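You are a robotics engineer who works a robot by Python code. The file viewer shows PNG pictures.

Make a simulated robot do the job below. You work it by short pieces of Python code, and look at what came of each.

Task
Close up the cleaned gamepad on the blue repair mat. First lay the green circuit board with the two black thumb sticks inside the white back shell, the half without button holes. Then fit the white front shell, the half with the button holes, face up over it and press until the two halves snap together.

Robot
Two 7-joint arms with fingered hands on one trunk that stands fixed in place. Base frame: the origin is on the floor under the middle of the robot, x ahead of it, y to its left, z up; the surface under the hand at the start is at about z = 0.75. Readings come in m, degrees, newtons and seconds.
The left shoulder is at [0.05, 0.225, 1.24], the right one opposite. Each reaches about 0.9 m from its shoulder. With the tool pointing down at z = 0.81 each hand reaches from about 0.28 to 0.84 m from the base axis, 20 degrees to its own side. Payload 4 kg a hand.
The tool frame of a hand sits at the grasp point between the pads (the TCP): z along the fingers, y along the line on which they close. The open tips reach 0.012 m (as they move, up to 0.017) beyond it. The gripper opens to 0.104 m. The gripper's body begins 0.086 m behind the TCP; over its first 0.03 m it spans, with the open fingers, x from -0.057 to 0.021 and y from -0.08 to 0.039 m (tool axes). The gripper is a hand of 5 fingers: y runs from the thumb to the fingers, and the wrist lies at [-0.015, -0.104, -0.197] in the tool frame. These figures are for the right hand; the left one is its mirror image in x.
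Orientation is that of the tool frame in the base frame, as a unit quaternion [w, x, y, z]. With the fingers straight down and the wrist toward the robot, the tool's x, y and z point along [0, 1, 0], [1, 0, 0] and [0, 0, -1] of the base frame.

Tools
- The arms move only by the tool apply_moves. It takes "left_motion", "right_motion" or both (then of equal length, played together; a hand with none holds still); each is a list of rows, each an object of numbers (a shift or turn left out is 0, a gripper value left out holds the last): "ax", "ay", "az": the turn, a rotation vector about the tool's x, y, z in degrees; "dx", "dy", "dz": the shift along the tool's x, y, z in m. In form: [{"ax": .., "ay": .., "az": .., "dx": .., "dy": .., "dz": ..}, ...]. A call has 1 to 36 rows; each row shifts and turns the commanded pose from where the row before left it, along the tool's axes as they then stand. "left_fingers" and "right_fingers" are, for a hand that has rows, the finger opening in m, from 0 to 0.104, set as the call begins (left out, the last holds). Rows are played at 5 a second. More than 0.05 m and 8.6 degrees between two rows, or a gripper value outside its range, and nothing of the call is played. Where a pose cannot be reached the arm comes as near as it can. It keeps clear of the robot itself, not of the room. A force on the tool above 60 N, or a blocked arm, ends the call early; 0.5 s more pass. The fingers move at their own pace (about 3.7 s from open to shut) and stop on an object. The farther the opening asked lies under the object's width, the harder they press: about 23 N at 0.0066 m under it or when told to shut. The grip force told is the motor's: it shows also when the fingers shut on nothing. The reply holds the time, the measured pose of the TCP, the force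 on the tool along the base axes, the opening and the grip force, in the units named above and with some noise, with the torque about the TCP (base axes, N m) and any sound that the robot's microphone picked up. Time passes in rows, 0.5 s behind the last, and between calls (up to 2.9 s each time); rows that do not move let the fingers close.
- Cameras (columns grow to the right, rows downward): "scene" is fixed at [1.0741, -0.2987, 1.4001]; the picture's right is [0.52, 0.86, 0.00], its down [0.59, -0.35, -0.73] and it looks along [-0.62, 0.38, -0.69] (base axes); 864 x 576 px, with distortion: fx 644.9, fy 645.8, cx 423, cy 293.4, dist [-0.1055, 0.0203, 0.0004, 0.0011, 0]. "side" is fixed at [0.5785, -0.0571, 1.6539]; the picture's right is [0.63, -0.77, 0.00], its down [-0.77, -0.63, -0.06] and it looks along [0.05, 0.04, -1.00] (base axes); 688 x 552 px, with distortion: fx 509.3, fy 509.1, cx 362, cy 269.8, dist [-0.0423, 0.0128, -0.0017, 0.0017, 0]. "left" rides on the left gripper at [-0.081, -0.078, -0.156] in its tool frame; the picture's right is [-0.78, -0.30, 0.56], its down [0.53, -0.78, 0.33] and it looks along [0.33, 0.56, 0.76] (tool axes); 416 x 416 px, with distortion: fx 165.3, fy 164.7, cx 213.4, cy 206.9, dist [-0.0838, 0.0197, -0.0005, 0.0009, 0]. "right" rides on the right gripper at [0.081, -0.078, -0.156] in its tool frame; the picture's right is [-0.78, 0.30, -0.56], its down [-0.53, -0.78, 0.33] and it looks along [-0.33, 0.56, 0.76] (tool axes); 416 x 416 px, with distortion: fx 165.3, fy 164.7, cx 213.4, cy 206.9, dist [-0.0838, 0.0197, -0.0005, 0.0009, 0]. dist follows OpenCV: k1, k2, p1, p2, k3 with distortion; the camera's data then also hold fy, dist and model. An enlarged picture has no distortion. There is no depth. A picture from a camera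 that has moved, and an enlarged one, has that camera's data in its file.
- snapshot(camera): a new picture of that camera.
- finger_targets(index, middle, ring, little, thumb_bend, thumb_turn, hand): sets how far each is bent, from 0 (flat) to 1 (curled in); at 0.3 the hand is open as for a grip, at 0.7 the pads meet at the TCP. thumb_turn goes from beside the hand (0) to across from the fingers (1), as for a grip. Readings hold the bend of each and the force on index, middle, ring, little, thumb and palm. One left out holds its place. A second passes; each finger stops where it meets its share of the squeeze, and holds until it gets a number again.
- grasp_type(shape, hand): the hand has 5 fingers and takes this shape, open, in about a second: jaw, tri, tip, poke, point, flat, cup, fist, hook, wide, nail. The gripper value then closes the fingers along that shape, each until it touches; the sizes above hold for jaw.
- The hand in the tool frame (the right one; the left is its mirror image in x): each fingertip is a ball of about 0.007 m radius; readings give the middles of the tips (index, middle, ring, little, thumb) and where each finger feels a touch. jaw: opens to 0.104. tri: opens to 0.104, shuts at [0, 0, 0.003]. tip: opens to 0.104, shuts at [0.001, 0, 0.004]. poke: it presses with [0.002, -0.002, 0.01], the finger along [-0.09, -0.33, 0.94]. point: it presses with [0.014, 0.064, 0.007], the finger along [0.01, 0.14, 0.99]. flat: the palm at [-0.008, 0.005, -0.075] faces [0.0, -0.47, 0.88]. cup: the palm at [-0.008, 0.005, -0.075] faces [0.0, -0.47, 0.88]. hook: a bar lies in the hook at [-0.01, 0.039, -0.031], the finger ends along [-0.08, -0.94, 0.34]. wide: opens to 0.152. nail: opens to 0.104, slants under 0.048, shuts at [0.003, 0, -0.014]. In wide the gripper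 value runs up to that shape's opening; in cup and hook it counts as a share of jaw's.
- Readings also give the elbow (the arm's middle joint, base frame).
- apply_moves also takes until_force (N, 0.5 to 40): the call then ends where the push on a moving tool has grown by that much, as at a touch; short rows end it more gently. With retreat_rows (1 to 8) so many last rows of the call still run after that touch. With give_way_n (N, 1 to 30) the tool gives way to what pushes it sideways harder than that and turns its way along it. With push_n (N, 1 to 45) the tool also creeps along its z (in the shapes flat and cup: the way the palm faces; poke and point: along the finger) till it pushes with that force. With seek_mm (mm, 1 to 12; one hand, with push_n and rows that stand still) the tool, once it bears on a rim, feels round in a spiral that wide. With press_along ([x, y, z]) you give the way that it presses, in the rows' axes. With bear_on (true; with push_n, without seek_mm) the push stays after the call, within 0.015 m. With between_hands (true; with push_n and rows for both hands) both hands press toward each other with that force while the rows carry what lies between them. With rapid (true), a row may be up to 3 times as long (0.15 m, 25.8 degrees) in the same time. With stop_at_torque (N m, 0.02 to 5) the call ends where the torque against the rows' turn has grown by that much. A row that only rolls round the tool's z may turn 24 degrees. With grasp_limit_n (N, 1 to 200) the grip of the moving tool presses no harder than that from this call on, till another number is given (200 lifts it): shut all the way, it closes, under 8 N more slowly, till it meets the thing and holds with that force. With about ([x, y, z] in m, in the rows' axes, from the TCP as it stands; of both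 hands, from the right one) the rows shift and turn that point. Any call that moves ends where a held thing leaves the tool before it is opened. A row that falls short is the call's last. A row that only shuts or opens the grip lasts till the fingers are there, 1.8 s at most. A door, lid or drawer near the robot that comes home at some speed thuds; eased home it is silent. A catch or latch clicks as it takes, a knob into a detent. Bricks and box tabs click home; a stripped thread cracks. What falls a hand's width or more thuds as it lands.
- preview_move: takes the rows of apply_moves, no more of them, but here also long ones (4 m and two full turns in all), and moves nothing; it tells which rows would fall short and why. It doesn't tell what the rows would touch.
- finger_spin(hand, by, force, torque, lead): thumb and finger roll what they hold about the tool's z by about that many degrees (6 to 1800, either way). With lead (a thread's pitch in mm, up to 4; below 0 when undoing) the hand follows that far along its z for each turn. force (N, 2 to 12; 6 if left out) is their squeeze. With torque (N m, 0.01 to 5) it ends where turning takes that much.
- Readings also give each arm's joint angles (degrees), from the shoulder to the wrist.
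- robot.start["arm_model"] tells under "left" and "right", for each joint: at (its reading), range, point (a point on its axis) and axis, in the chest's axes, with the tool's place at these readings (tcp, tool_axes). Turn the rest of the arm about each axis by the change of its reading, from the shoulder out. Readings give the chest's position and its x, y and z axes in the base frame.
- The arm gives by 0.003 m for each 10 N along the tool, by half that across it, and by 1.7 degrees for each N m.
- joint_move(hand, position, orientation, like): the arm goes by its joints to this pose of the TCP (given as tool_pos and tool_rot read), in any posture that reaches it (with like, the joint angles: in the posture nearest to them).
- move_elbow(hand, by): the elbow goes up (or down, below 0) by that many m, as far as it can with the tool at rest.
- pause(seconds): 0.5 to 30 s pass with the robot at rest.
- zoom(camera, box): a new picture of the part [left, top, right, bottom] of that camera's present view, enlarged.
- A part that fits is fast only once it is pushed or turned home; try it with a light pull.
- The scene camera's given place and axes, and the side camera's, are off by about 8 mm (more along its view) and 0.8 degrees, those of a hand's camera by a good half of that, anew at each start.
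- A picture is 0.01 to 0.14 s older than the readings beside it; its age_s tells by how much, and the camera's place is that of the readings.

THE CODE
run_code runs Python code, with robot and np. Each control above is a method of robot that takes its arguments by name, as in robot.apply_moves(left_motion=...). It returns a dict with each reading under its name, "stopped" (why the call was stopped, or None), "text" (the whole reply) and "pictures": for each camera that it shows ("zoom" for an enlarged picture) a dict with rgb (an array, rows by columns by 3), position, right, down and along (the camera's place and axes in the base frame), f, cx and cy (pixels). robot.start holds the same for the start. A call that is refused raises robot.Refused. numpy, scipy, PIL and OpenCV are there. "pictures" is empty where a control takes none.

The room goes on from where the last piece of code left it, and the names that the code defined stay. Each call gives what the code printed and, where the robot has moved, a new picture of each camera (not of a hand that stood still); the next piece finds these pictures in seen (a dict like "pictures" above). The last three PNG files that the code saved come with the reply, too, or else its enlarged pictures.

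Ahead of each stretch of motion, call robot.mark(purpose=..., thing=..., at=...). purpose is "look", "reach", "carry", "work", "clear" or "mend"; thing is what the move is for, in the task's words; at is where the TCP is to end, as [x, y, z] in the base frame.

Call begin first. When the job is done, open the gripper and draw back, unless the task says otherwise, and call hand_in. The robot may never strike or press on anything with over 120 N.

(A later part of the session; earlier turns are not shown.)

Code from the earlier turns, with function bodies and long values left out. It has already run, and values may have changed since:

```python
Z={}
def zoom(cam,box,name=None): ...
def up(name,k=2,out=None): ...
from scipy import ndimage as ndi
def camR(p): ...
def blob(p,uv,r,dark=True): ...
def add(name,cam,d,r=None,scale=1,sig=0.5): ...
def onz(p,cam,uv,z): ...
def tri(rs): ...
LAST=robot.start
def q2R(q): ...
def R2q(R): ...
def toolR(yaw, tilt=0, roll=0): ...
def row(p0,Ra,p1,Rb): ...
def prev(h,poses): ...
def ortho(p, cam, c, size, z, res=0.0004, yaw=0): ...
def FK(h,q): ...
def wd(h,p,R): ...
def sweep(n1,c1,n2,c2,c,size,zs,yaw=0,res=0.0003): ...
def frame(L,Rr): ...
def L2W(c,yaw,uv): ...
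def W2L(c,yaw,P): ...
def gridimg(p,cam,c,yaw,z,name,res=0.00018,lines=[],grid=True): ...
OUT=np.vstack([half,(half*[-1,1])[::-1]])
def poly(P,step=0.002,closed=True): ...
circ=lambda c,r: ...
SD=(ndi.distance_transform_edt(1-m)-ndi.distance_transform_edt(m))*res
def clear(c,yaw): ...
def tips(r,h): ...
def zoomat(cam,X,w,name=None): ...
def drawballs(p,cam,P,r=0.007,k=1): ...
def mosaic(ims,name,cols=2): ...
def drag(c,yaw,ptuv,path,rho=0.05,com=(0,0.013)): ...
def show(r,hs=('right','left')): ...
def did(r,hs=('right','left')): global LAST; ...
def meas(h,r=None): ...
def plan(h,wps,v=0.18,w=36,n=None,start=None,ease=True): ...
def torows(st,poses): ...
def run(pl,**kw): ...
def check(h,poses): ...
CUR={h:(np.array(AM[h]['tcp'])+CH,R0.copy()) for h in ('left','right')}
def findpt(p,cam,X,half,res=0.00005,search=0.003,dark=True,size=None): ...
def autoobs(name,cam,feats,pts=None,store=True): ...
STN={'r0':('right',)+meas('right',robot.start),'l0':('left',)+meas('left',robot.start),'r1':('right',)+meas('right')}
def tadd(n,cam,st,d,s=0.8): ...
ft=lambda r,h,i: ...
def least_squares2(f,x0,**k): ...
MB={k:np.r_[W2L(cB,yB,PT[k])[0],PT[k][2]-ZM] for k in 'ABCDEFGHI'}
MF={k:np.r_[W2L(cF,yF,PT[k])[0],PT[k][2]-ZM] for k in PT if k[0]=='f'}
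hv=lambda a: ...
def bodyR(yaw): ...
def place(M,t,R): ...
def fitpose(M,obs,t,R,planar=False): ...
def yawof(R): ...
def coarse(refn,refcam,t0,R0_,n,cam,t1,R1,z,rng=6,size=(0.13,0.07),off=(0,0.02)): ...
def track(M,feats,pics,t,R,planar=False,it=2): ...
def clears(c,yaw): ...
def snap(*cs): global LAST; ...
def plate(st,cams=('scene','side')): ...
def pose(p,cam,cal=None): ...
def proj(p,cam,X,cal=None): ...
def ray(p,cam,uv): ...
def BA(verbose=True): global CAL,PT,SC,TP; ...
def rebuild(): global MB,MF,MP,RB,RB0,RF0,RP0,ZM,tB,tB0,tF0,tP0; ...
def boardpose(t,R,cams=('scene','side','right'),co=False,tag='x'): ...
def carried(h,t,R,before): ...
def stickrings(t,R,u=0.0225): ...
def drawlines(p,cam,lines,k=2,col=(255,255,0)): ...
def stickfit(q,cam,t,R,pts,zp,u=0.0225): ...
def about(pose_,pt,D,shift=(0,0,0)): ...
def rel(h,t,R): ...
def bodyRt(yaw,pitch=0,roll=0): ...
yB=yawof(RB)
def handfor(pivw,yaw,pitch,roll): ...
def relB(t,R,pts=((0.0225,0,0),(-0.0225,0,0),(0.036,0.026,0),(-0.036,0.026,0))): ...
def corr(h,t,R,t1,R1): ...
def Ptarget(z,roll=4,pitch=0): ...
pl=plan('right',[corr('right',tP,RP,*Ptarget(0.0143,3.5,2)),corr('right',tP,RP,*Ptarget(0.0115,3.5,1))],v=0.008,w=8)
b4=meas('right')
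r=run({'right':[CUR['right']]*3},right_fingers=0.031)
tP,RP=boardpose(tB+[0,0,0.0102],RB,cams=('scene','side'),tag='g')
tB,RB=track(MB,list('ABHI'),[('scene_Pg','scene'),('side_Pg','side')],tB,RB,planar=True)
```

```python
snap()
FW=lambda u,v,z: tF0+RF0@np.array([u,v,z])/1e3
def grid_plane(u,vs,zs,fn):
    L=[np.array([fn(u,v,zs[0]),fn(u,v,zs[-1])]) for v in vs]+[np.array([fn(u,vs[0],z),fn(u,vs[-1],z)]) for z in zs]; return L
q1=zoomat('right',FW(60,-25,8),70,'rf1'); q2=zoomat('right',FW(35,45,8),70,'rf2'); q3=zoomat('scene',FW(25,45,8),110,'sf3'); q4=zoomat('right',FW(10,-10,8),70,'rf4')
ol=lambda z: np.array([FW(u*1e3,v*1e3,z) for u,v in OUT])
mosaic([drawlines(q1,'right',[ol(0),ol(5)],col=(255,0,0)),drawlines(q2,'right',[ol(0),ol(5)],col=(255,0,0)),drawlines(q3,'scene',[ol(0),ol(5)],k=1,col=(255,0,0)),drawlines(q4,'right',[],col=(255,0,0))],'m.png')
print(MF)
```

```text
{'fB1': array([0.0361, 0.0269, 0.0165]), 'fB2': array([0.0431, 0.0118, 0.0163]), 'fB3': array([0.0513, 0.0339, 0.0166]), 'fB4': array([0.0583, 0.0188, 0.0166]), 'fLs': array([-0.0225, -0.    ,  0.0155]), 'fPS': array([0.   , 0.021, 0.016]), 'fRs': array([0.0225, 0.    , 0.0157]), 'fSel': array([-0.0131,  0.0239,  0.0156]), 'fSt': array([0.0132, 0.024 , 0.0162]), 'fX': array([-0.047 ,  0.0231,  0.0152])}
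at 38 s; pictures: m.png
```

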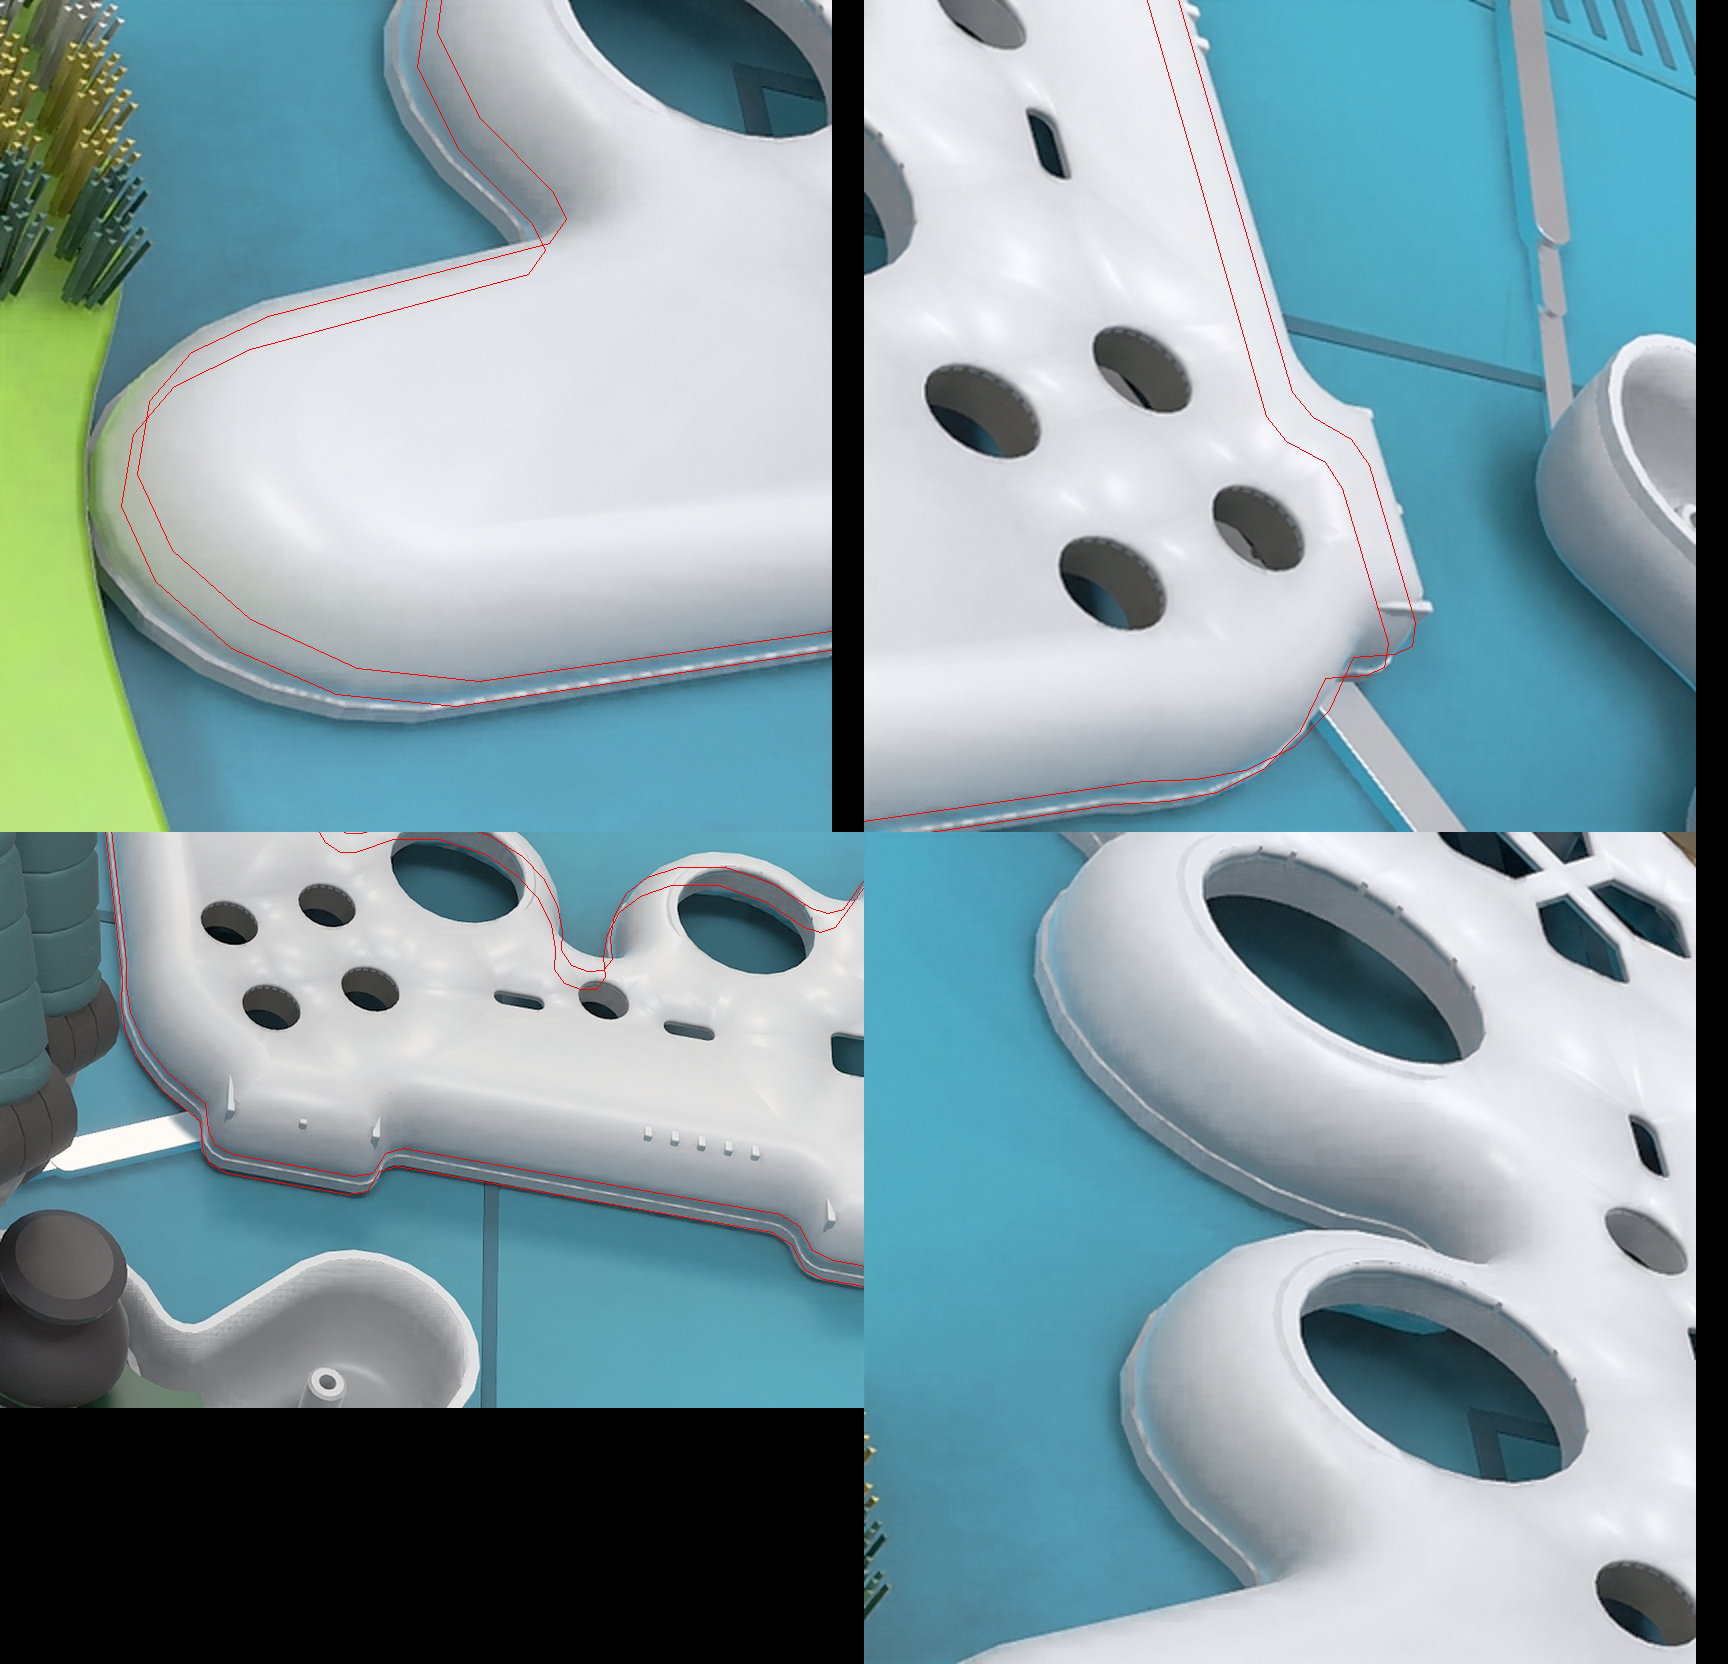

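```python
def sd(uv): 
    uv=np.atleast_2d(uv); return ndi.map_coordinates(SD,[uv[:,1]/0.0005+400,uv[:,0]/0.0005+400],order=1)
def inset(z): return 0.007*(1-np.sqrt(max(0.05,1-(np.clip(z,0,0.03)/0.0215)**2)))*1.9
tFs=tB+[0,0,0.0205]
def gripgeo(Tu,Tz,dyaw,pitch,roll,yI,fx=(-0.006,0.011,0.0275),fz=(0.0035,0.004,0.0)):
    Rb=toolR(90+dyaw,pitch,roll)   # hand in shell frame
    vs=np.arange(-0.05,0.02,0.0002); d=sd(np.c_[np.full(len(vs),Tu),vs])-(0.006-inset(Tz)); T=np.array([Tu,vs[np.argmax(d<0)],Tz])
    C=[]
    for x,z in zip(fx,fz):
        ys=np.arange(0.11,0.03,-0.0002); P=T+np.c_[np.full(len(ys),x),ys,np.full(len(ys),z-0.003)]@Rb.T
        d=sd(P[:,:2])-np.array([0.006-inset(q) for q in P[:,2]]); i=np.argmax(d<0); C.append((ys[i],P[i]))
    yT=yI-max(C[0][0],C[1][0]); hp_=T-Rb@np.array([0,yT,0.003])
    return T,C,yT,hp_,Rb
for Tu in (0.037,0.028):
  for dyaw in (-5,5,12,20):
    for roll in (10,15,20,25):
        T,C,yT,hp_,Rb=gripgeo(Tu,0.0075,dyaw,1.5,roll,0.06)
        print(Tu,dyaw,roll,'T',(T*1e3).round(0),[(c[1]*1e3).round(0).tolist() for c in C],'yT %.3f'%yT,'pick %.4f place %.4f'%(wd('left',tF0+RF0@hp_,RF0@Rb),wd('left',tFs+RB@hp_,RB@Rb)))
```

```text
0.037 -5 10 T [ 37. -19.   8.] [[50.0, 60.0, 8.0], [33.0, 58.0, 10.0], [16.0, 49.0, 17.0]] yT -0.019 pick 0.6852 place 0.7082
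0.037 -5 15 T [ 37. -19.   8.] [[50.0, 60.0, 8.0], [33.0, 58.0, 11.0], [17.0, 47.0, 19.0]] yT -0.019 pick 0.6752 place 0.6961
0.037 -5 20 T [ 37. -19.   8.] [[49.0, 60.0, 7.0], [33.0, 57.0, 12.0], [18.0, 44.0, 21.0]] yT -0.020 pick 0.6666 place 0.6851
0.037 -5 25 T [ 37. -19.   8.] [[49.0, 60.0, 7.0], [33.0, 57.0, 13.0], [19.0, 44.0, 23.0]] yT -0.020 pick 0.6591 place 0.6752
0.037 5 10 T [ 37. -19.   8.] [[36.0, 60.0, 8.0], [20.0, 52.0, 10.0], [4.0, 49.0, 17.0]] yT -0.018 pick 0.6778 place 0.6986
0.037 5 15 T [ 37. -19.   8.] [[36.0, 60.0, 8.0], [20.0, 52.0, 11.0], [5.0, 47.0, 19.0]] yT -0.018 pick 0.6704 place 0.6886
0.037 5 20 T [ 37. -19.   8.] [[36.0, 60.0, 7.0], [20.0, 51.0, 12.0], [7.0, 44.0, 21.0]] yT -0.019 pick 0.6643 place 0.6798
0.037 5 25 T [ 37. -19.   8.] [[35.0, 60.0, 7.0], [20.0, 51.0, 13.0], [8.0, 44.0, 24.0]] yT -0.019 pick 0.6593 place 0.6720
0.037 12 10 T [ 37. -19.   8.] [[27.0, 54.0, 8.0], [11.0, 52.0, 10.0], [-4.0, 49.0, 17.0]] yT -0.015 pick 0.6719 place 0.6911
0.037 12 15 T [ 37. -19.   8.] [[27.0, 54.0, 7.0], [11.0, 52.0, 11.0], [-3.0, 47.0, 19.0]] yT -0.014 pick 0.6660 place 0.6825
0.037 12 20 T [ 37. -19.   8.] [[27.0, 54.0, 7.0], [11.0, 51.0, 12.0], [-2.0, 44.0, 22.0]] yT -0.014 pick 0.6613 place 0.6750
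0.037 12 25 T [ 37. -19.   8.] [[27.0, 54.0, 6.0], [12.0, 51.0, 13.0], [-1.0, 44.0, 24.0]] yT -0.014 pick 0.6579 place 0.6687
0.037 20 10 T [ 37. -19.   8.] [[17.0, 53.0, 8.0], [-0.0, 52.0, 11.0], [-16.0, 48.0, 17.0]] yT -0.019 pick 0.6739 place 0.6906
0.037 20 15 T [ 37. -19.   8.] [[17.0, 53.0, 7.0], [-0.0, 52.0, 11.0], [-14.0, 47.0, 20.0]] yT -0.019 pick 0.6704 place 0.6842
0.037 20 20 T [ 37. -19.   8.] [[17.0, 53.0, 7.0], [0.0, 52.0, 12.0], [-12.0, 44.0, 22.0]] yT -0.019 pick 0.6681 place 0.6790
0.037 20 25 T [ 37. -19.   8.] [[16.0, 53.0, 6.0], [1.0, 51.0, 13.0], [-11.0, 44.0, 24.0]] yT -0.018 pick 0.6669 place 0.6747
0.028 -5 10 T [ 28. -23.   8.] [[41.0, 60.0, 8.0], [24.0, 52.0, 10.0], [8.0, 49.0, 17.0]] yT -0.024 pick 0.6902 place 0.7143
0.028 -5 15 T [ 28. -23.   8.] [[41.0, 60.0, 8.0], [24.0, 52.0, 11.0], [8.0, 47.0, 19.0]] yT -0.024 pick 0.6801 place 0.7021
0.028 -5 20 T [ 28. -23.   8.] [[41.0, 60.0, 7.0], [24.0, 52.0, 12.0], [9.0, 44.0, 21.0]] yT -0.024 pick 0.6711 place 0.6909
0.028 -5 25 T [ 28. -23.   8.] [[41.0, 60.0, 7.0], [24.0, 51.0, 13.0], [10.0, 44.0, 24.0]] yT -0.024 pick 0.6636 place 0.6810
0.028 5 10 T [ 28. -23.   8.] [[27.0, 53.0, 8.0], [10.0, 52.0, 10.0], [-5.0, 49.0, 17.0]] yT -0.017 pick 0.6785 place 0.7011
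0.028 5 15 T [ 28. -23.   8.] [[27.0, 53.0, 7.0], [11.0, 52.0, 11.0], [-4.0, 47.0, 19.0]] yT -0.016 pick 0.6705 place 0.6906
0.028 5 20 T [ 28. -23.   8.] [[27.0, 53.0, 7.0], [11.0, 51.0, 12.0], [-3.0, 44.0, 22.0]] yT -0.016 pick 0.6640 place 0.6815
0.028 5 25 T [ 28. -23.   8.] [[27.0, 53.0, 7.0], [11.0, 51.0, 13.0], [-2.0, 44.0, 24.0]] yT -0.016 pick 0.6586 place 0.6734
0.028 12 10 T [ 28. -23.   8.] [[18.0, 53.0, 8.0], [1.0, 52.0, 10.0], [-14.0, 49.0, 17.0]] yT -0.019 pick 0.6773 place 0.6978
0.028 12 15 T [ 28. -23.   8.] [[18.0, 53.0, 7.0], [1.0, 52.0, 11.0], [-13.0, 47.0, 20.0]] yT -0.019 pick 0.6714 place 0.6892
0.028 12 20 T [ 28. -23.   8.] [[17.0, 53.0, 7.0], [1.0, 52.0, 12.0], [-12.0, 44.0, 22.0]] yT -0.019 pick 0.6665 place 0.6815
0.028 12 25 T [ 28. -23.   8.] [[17.0, 53.0, 7.0], [2.0, 51.0, 13.0], [-10.0, 44.0, 24.0]] yT -0.018 pick 0.6627 place 0.6749
0.028 20 10 T [ 28. -23.   8.] [[7.0, 53.0, 8.0], [-11.0, 52.0, 11.0], [-26.0, 48.0, 17.0]] yT -0.024 pick 0.6795 place 0.6977
0.028 20 15 T [ 28. -23.   8.] [[6.0, 53.0, 8.0], [-11.0, 52.0, 12.0], [-25.0, 46.0, 20.0]] yT -0.024 pick 0.6758 place 0.6911
0.028 20 20 T [ 28. -23.   8.] [[6.0, 53.0, 7.0], [-10.0, 51.0, 12.0], [-23.0, 44.0, 22.0]] yT -0.023 pick 0.6733 place 0.6857
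0.028 20 25 T [ 28. -23.   8.] [[6.0, 53.0, 7.0], [-10.0, 51.0, 13.0], [-22.0, 44.0, 24.0]] yT -0.023 pick 0.6718 place 0.6812
at 38 s; pictures: none, as the robot has not moved
```

```python
p0,Ra=CUR['right']
Rpark=toolR(0,10); ppark=np.array([0.65,-0.25,0.90])
robot.mark(purpose='clear',thing='green circuit board',at=[float(x) for x in ppark])
pl=plan('right',[(p0+[0,0,0.028],Ra)],v=0.05,n=3,ease=False)
pl=[(p0+[0,0,z],Ra) for z in (0.004,0.013,0.028)]
pl+=plan('right',[(p0+[-0.015,-0.015,0.065],Ra),(ppark,Rpark)],start=pl[-1],v=0.18)[1:]
check('right',pl)
r=run({'right':pl})
tP,RP=boardpose(tP,RP,cams=('scene','side','left'),tag='h')
tB,RB=track(MB,list('ABHI'),[('scene_Ph','scene'),('side_Ph','side')],tB,RB,planar=True); relB(tP,RP)
# toothbrush bristles
a=zoomat('scene',FW(35,-44,10),144,'sb'); b=zoomat('side',FW(35,-44,10),115,'sib'); c=zoomat('left',FW(35,-44,10),70,'lb')
box=lambda z:np.array([FW(u,v,z) for u,v in ((26,-39),(53,-39),(53,-49),(26,-49),(26,-39))])
mosaic([drawlines(a,'scene',[box(16)],1),drawlines(b,'side',[box(16)],1),drawlines(c,'left',[box(16)],2),drawlines(Z['r1_f'],'right',[box(16)],2)],'m2.png')
```

```text
13 rows, max wd 0.6765 every row is in reach
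right fingertips at the last pose, as now bent (base frame): [[0.673, -0.242, 0.9], [0.673, -0.26, 0.9], [0.633, -0.276, 0.953], [0.631, -0.288, 0.96], [0.628, -0.251, 0.893]]
t 41.0 stopped None
right pos [ 0.6506 -0.2493  0.9012] err mm [0.6 0.7 1.2] rot err [0.08 0.01 0.01] wd 0.4929
  F [-0.1, 0.8, -0.3] T [0.02, 0.0, -0.03] w 0.0326 gf 0.0 ff [0.0, 0.0, 0.0, 0.1, 0.0, 0.0] bend [0.58, 0.58, 0.95, 0.96, 0.57, 1.0] q [61.5, 49.4, -77.4, 94.1, 30.9, -51.9, 60.8]
  tips [[0.0085, 0.0233, 0.004], [-0.0088, 0.0229, 0.0034], [-0.0248, -0.0061, -0.0556], [-0.0354, -0.0092, -0.061], [0.0006, -0.0232, 0.0027]]
  * right joints allow a turn about the tool's z of : [160.0, -30.0]
fit n 31 rms 0.18 t [0.7903 0.0137 0.7659] yaw -62.95 pitch(front up) -0.03 roll(right down) 0.04
fit n 31 rms 0.18 t [0.7903 0.0137 0.7659] yaw -62.95 pitch(front up) -0.05 roll(right down) 0.04
{'scene_Ph': ['bL_back', 'bL_front', 'bL_in', 'bL_out', 'bR_back', 'bR_front', 'bR_in', 'bR_out', 'bmC', 'bmL', 'bmR'], 'side_Ph': ['bL_back', 'bL_front', 'bL_in', 'bL_out', 'bR_back', 'bR_front', 'bR_in', 'bR_out', 'bmC', 'bmL', 'bmR'], 'left_Ph': ['bL_front', 'bL_out', 'bR_back', 'bR_front', 'bR_in', 'bR_out', 'bmC', 'bmL', 'bmR']}
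fit n 8 rms 0.27 t [0.7901 0.0142 0.7555] yaw -61.83 pitch(front up) 0.00 roll(right down) 0.00
fit n 8 rms 0.27 t [0.7901 0.0142 0.7555] yaw -61.83 pitch(front up) 0.00 roll(right down) 0.00
{'scene_Ph': ['A', 'B', 'H', 'I'], 'side_Ph': ['A', 'B', 'H', 'I']}
(0.0225, 0, 0) -> in shell mm [22.5  0.1 10.4]
(-0.0225, 0, 0) -> in shell mm [-22.5   0.9  10.4]
(0.036, 0.026, 0) -> in shell mm [36.5 25.8 10.4]
(-0.036, 0.026, 0) -> in shell mm [-35.4  27.2  10.4]
at 41 s; pictures: scene, right, side, m.png, m2.png
```

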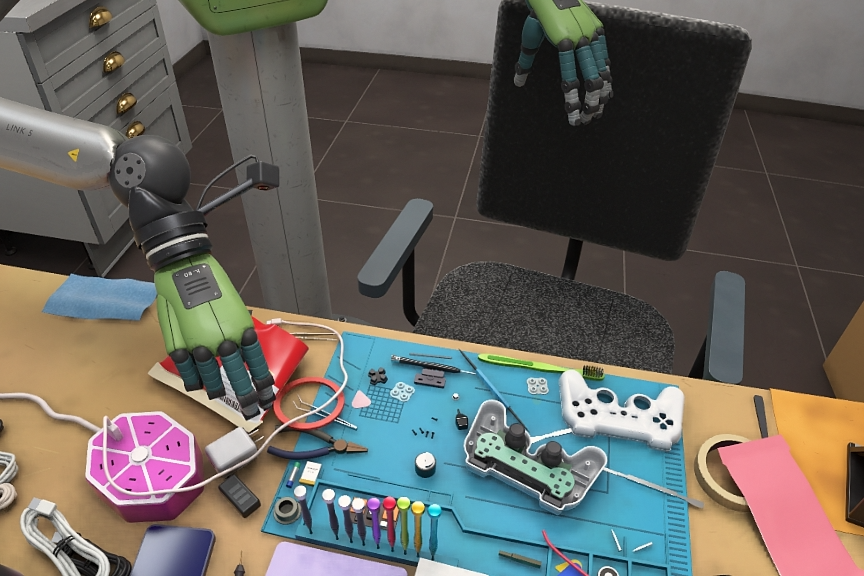

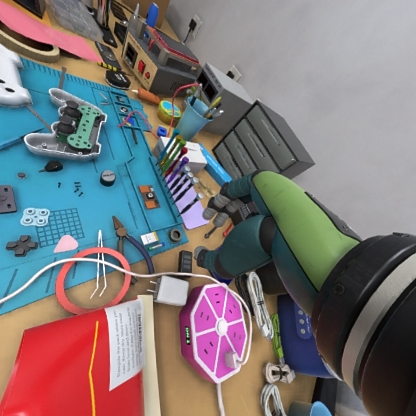

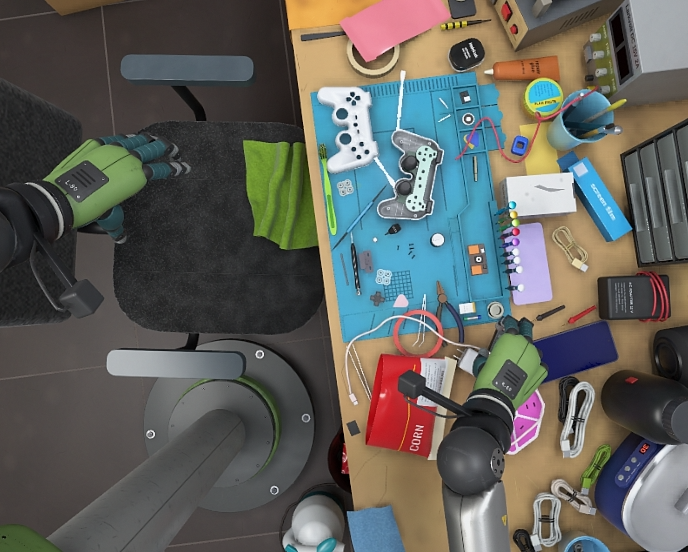

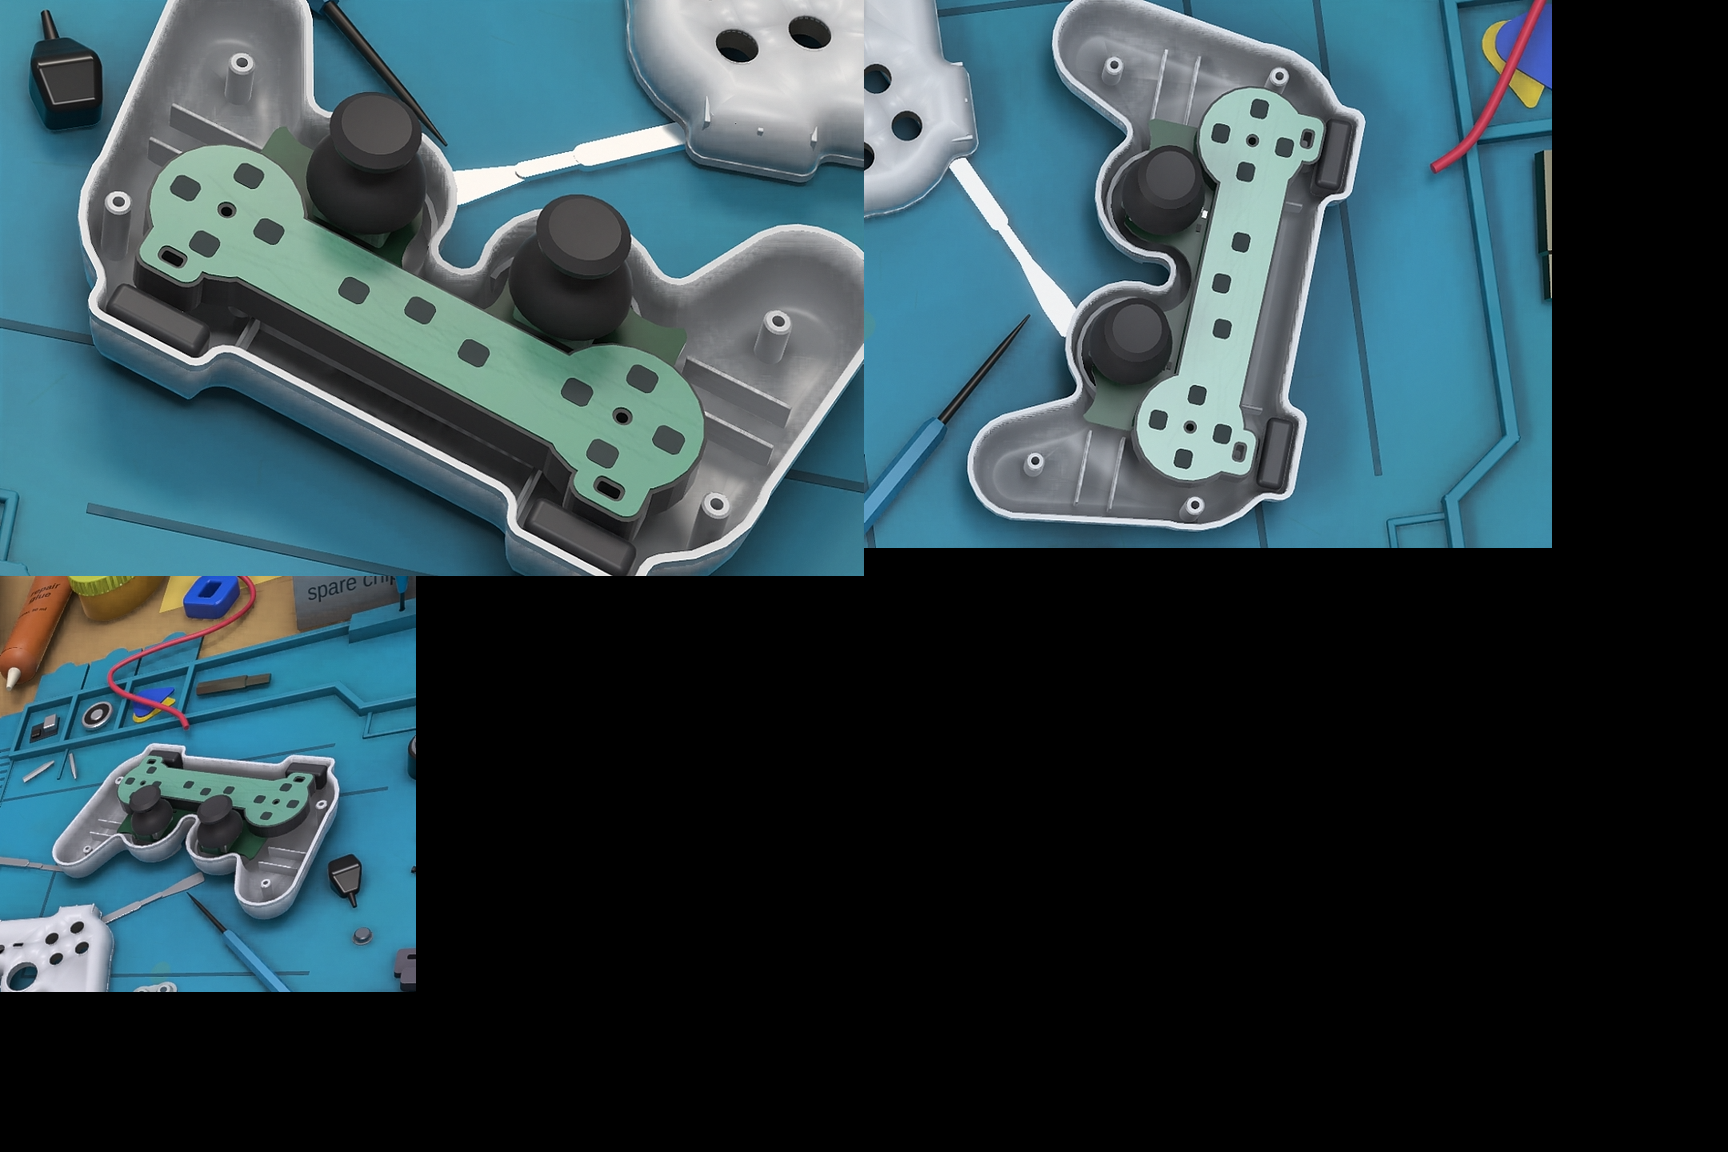

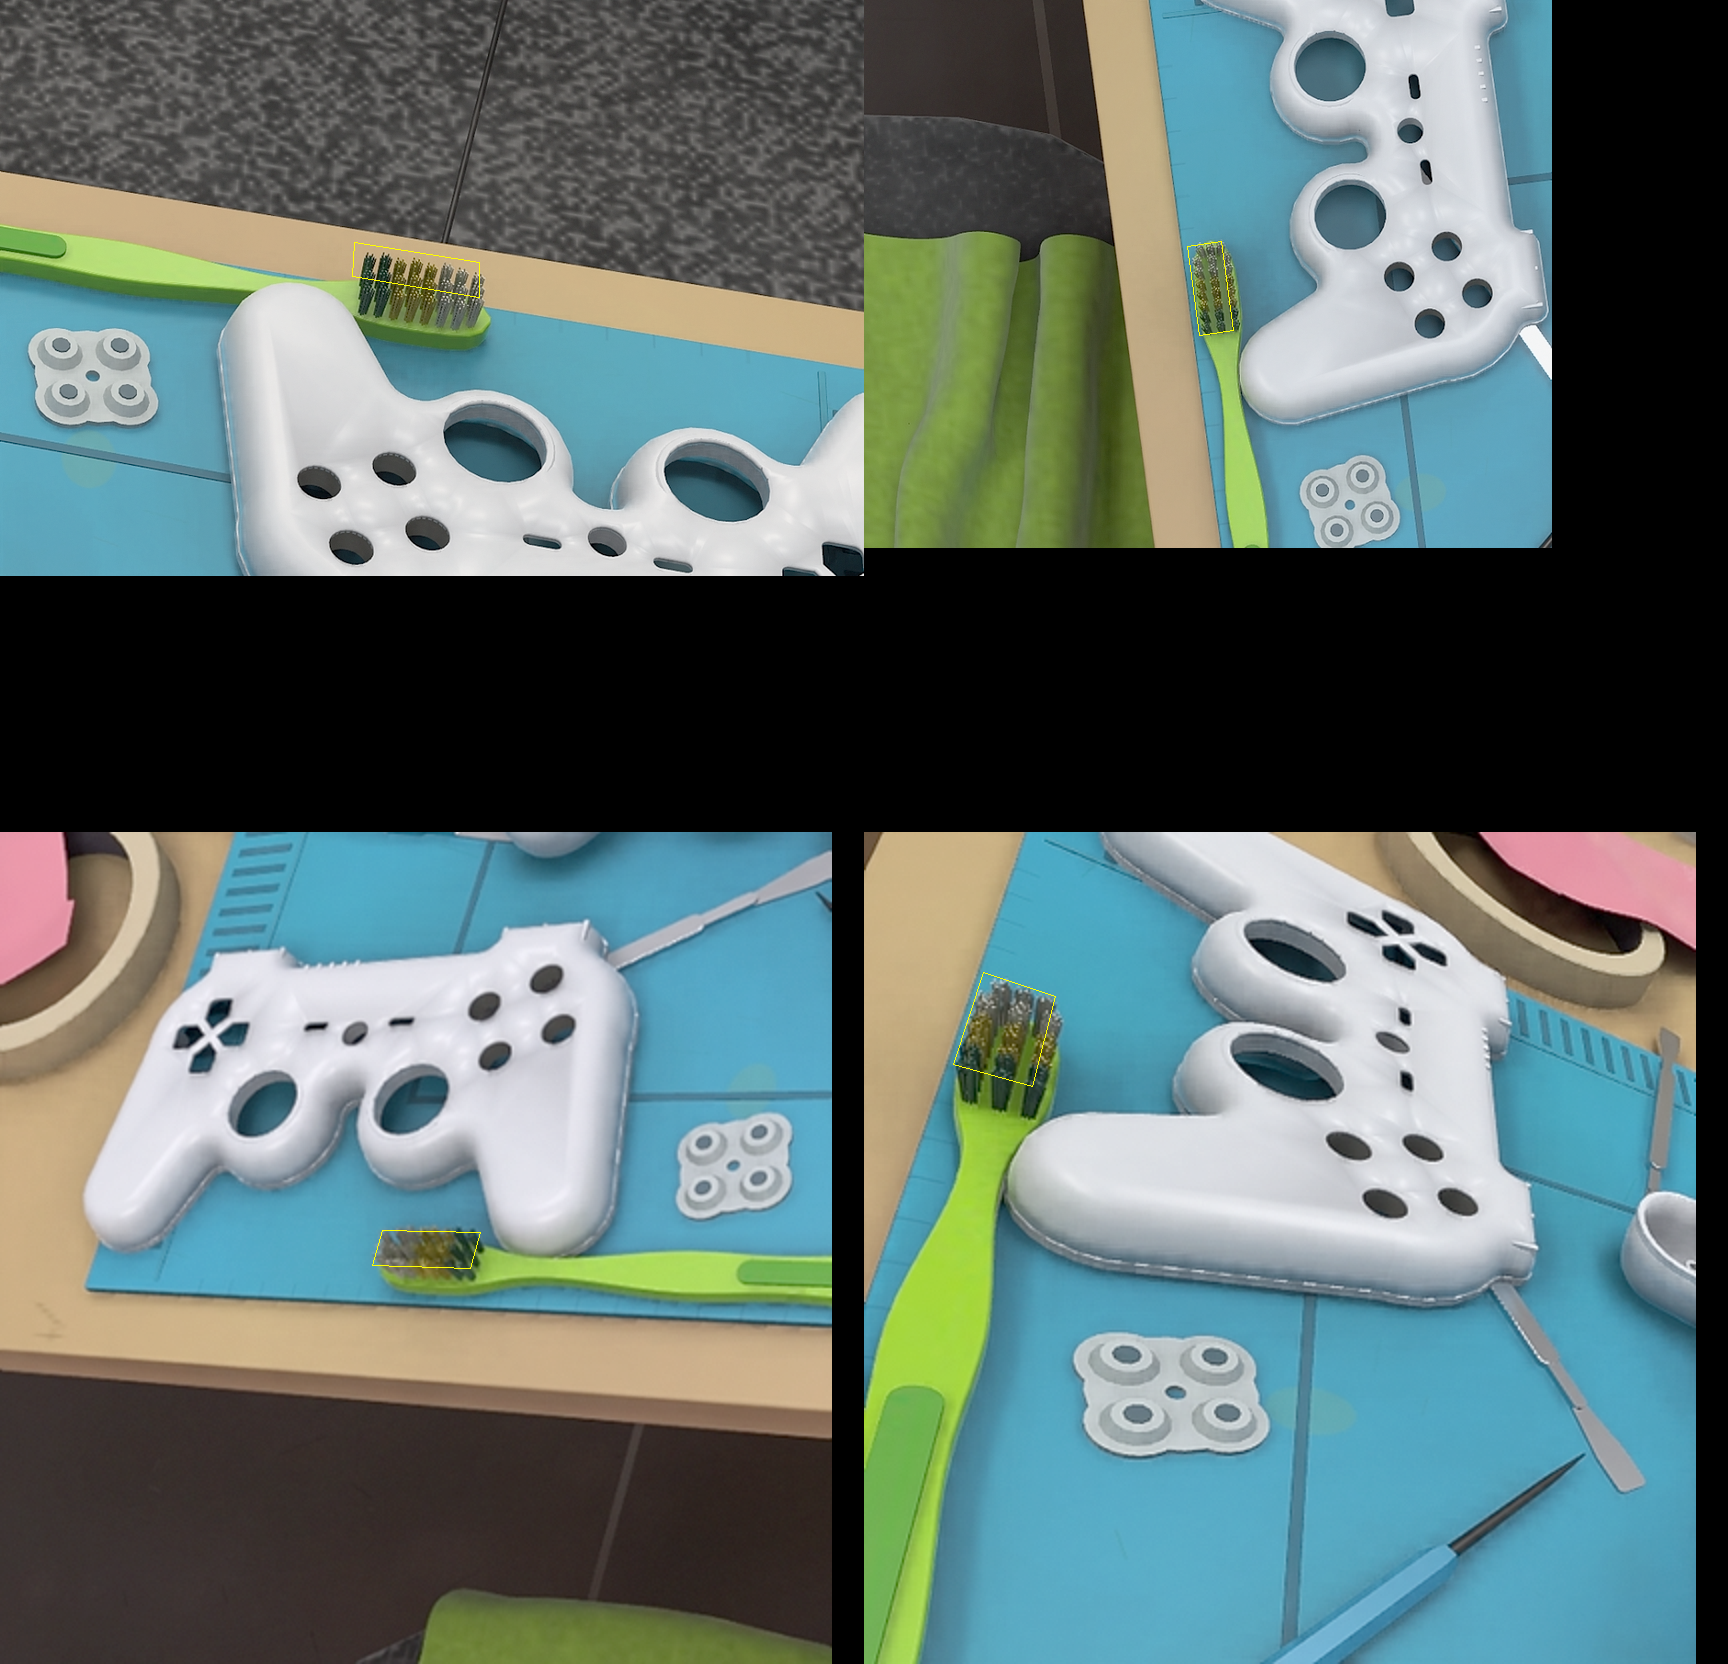

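```python
S=robot.start['pictures']
a=tri([ray(S['scene'],'scene',(480,212)),ray(S['side'],'side',(72,318))]); b=tri([ray(S['scene'],'scene',(683,259)),ray(S['left'],'left',(192,312))])
print('backrest bottom',a,b)
d=b-a; d[2]=0; d/=np.linalg.norm(d)
t_,dr=ray(S['scene'],'scene',(750,30)); s=((b-t_)@d)/(dr@d); print('backrest top corner',t_+s*dr, 'dir',d)
print('armrests',tri([ray(S['scene'],'scene',(722,380)),ray(S['side'],'side',(252,68))]),tri([ray(S['scene'],'scene',(372,290)),ray(S['side'],'side',(243,365))]))
T,C,yT,hpF,RbF=gripgeo(0.036,0.008,14,1.5,20,0.06)
pL=tF0+RF0@hpF; RL=RF0@RbF; print(T,C,yT,pL,wd('left',pL,RL),wd('left',tFs+RB@hpF,RB@RbF))
plL=plan('left',[(pL+[-0.02,0.005,0.07],RL),(pL+[0,0,0.028],RL)]); check('left',plL)
print(prev('left',[(pL,RL),(tFs+RB@hpF+[0,0,0.03],RB@RbF),(tFs+RB@hpF,RB@RbF)])['text'])
```

```text
backrest bottom [0.1468 0.3928 0.5611] [0.4786 0.6911 0.5442]
backrest top corner [0.408  0.7697 0.9933] dir [0.7437 0.6685 0.    ]
armrests [0.7897 0.3987 0.6565] [0.327  0.0372 0.6385]
[ 0.036 -0.019  0.008] [(np.float64(0.07279999999999894), array([0.0237, 0.053 , 0.0074])), (np.float64(0.075199999999999), array([0.0075, 0.0513, 0.0128])), (np.float64(0.0715999999999989), array([-0.0053,  0.0441,  0.0221]))] -0.015199999999999006 [0.7636 0.1344 0.7667] 0.6628352411124414 0.6759211132875075
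13 rows, max wd 0.6513 every row is in reach
left fingertips at the last pose, as now bent (base frame): [[0.812, 0.103, 0.791], [0.821, 0.117, 0.796], [0.829, 0.129, 0.806], [0.829, 0.138, 0.829], [0.712, 0.163, 0.791]]
every row is in reach
left fingertips at the last pose, as now bent (base frame): [[0.794, -0.044, 0.784], [0.807, -0.034, 0.789], [0.818, -0.025, 0.798], [0.822, -0.017, 0.821], [0.72, 0.046, 0.784]]
at 41 s; pictures: scene, side
```

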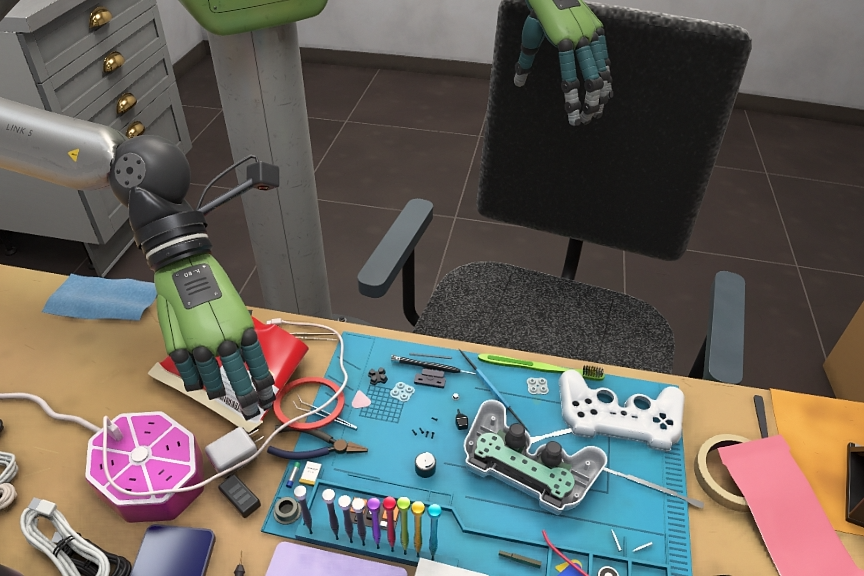

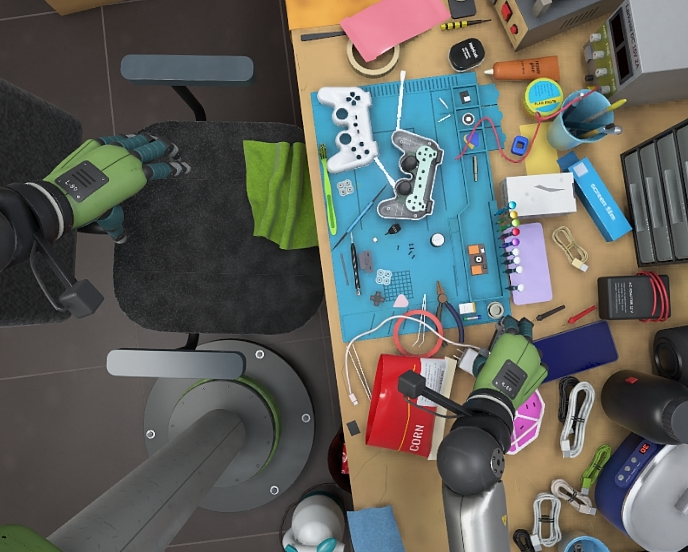

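```python
robot.mark(purpose='reach',thing='white front shell',at=[float(x) for x in pL])
r=did(robot.finger_targets(index=0.255,middle=0.255,thumb_bend=0.6,hand='left'),('left',))
r=run({'left':plL},grasp_limit_n=16)
inF=lambda P,t=None,R=None: ((np.array(P)-(tF0 if t is None else t))@(RF0 if R is None else R)*1e3).round(1)
print(inF(tips(r,'left')))
```

```text
t 41.8 stopped None
left pos [0.5036 0.2201 1.0274] err mm [-0.1 -0.1  0.4] rot err [ 0.08 -0.08  0.  ] wd 0.3494
  F [-0.6, 0.6, 0.0] T [0.03, 0.01, -0.02] w 0.0704 gf 0.0 ff [0.0, 0.1, 0.0, 0.0, 0.0, 0.0] bend [0.27, 0.25, 0.3, 0.3, 0.61, 0.97] q [48.0, 51.3, -42.6, 125.0, 43.9, -92.5, 52.7]
  tips [[-0.0071, 0.0616, 0.0007], [0.0115, 0.0681, 0.0031], [0.0279, 0.0595, -0.0003], [0.0433, 0.0571, -0.0194], [-0.0049, -0.0234, 0.0041]]
  * left_mean force : [0.36, 0.07, 0.01]
  * right_mean force : [0.08, -0.29, -0.22]
t 44.8 stopped None
left pos [0.7641 0.1333 0.7955] err mm [ 0.5 -1.1  0.8] rot err [-0.07 -0.07  0.12] wd 0.6514
  F [0.0, -0.7, -0.4] T [0.01, 0.0, 0.01] w 0.0695 gf 0.0 ff [0.0, 0.1, 0.0, 0.1, 0.0, 0.0] bend [0.27, 0.25, 0.3, 0.3, 0.6, 0.97] q [57.6, 10.1, -63.3, 40.8, 31.1, -39.8, 4.8]
  tips [[-0.0066, 0.0639, 0.0011], [0.0115, 0.0681, 0.0031], [0.0279, 0.0595, -0.0003], [0.0433, 0.0571, -0.0194], [-0.0055, -0.022, 0.0031]]
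  * left joints allow a turn about the tool's z of : [20.0, -60.0]
[[ 23.8  60.4  38.5]
 [  5.7  60.1  42.9]
 [ -6.   48.   51.5]
 [-12.9  43.1  74.6]
 [ 43.1 -23.2  34.6]]
at 45 s; pictures: scene, left, side
```

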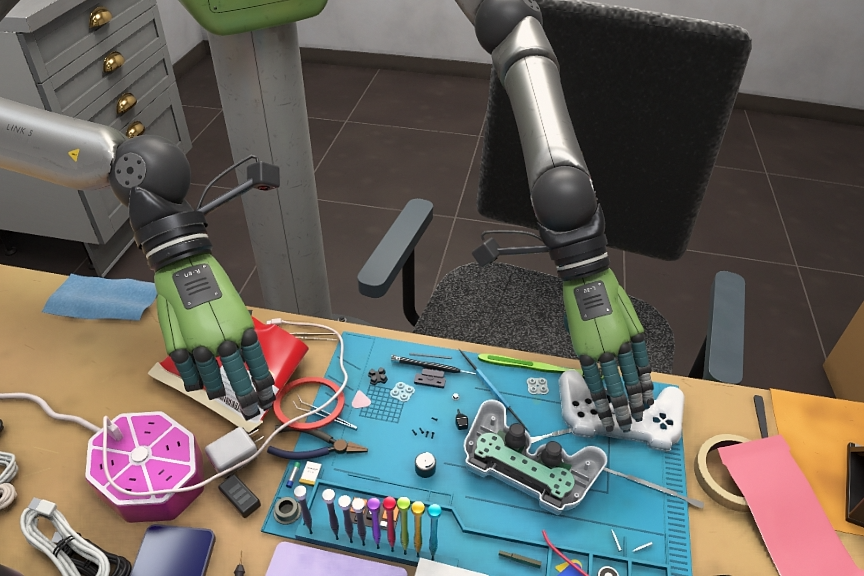

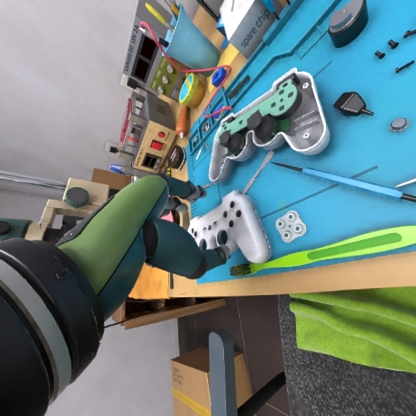

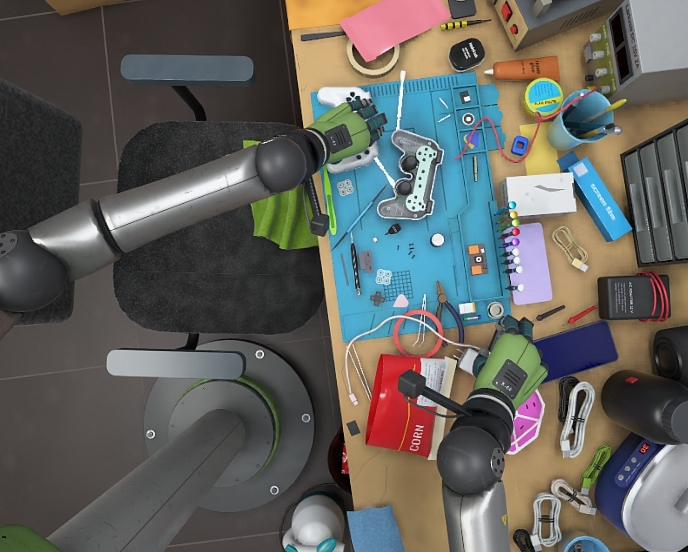

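```python
snap()
T_=tips(LAST,'left')
STN['l1']=('left',)+meas('left'); ims=plate('l1')
a=zoomat('scene',FW(25,20,30),160,'s5'); b=zoomat('left',FW(25,20,20),130,'l5'); c=zoomat('right',FW(25,20,30),70,'r5')
FP=[PT[k] for k in PT if k[0]=='f']
def both(q,cam,k):
    q2=dict(q); im=drawballs(q,cam,FP,0.0006,1); q2['rgb']=im; return drawballs(q2,cam,T_,0.007,k)
mosaic([both(a,'scene',1),both(b,'left',2),both(c,'right',2),ims[1]],'m.png')
```

```text
scene (np.float32(127.85286), 11, 0)
side (np.float32(73.13299), -4, -5)
at 45 s; pictures: m.png
```

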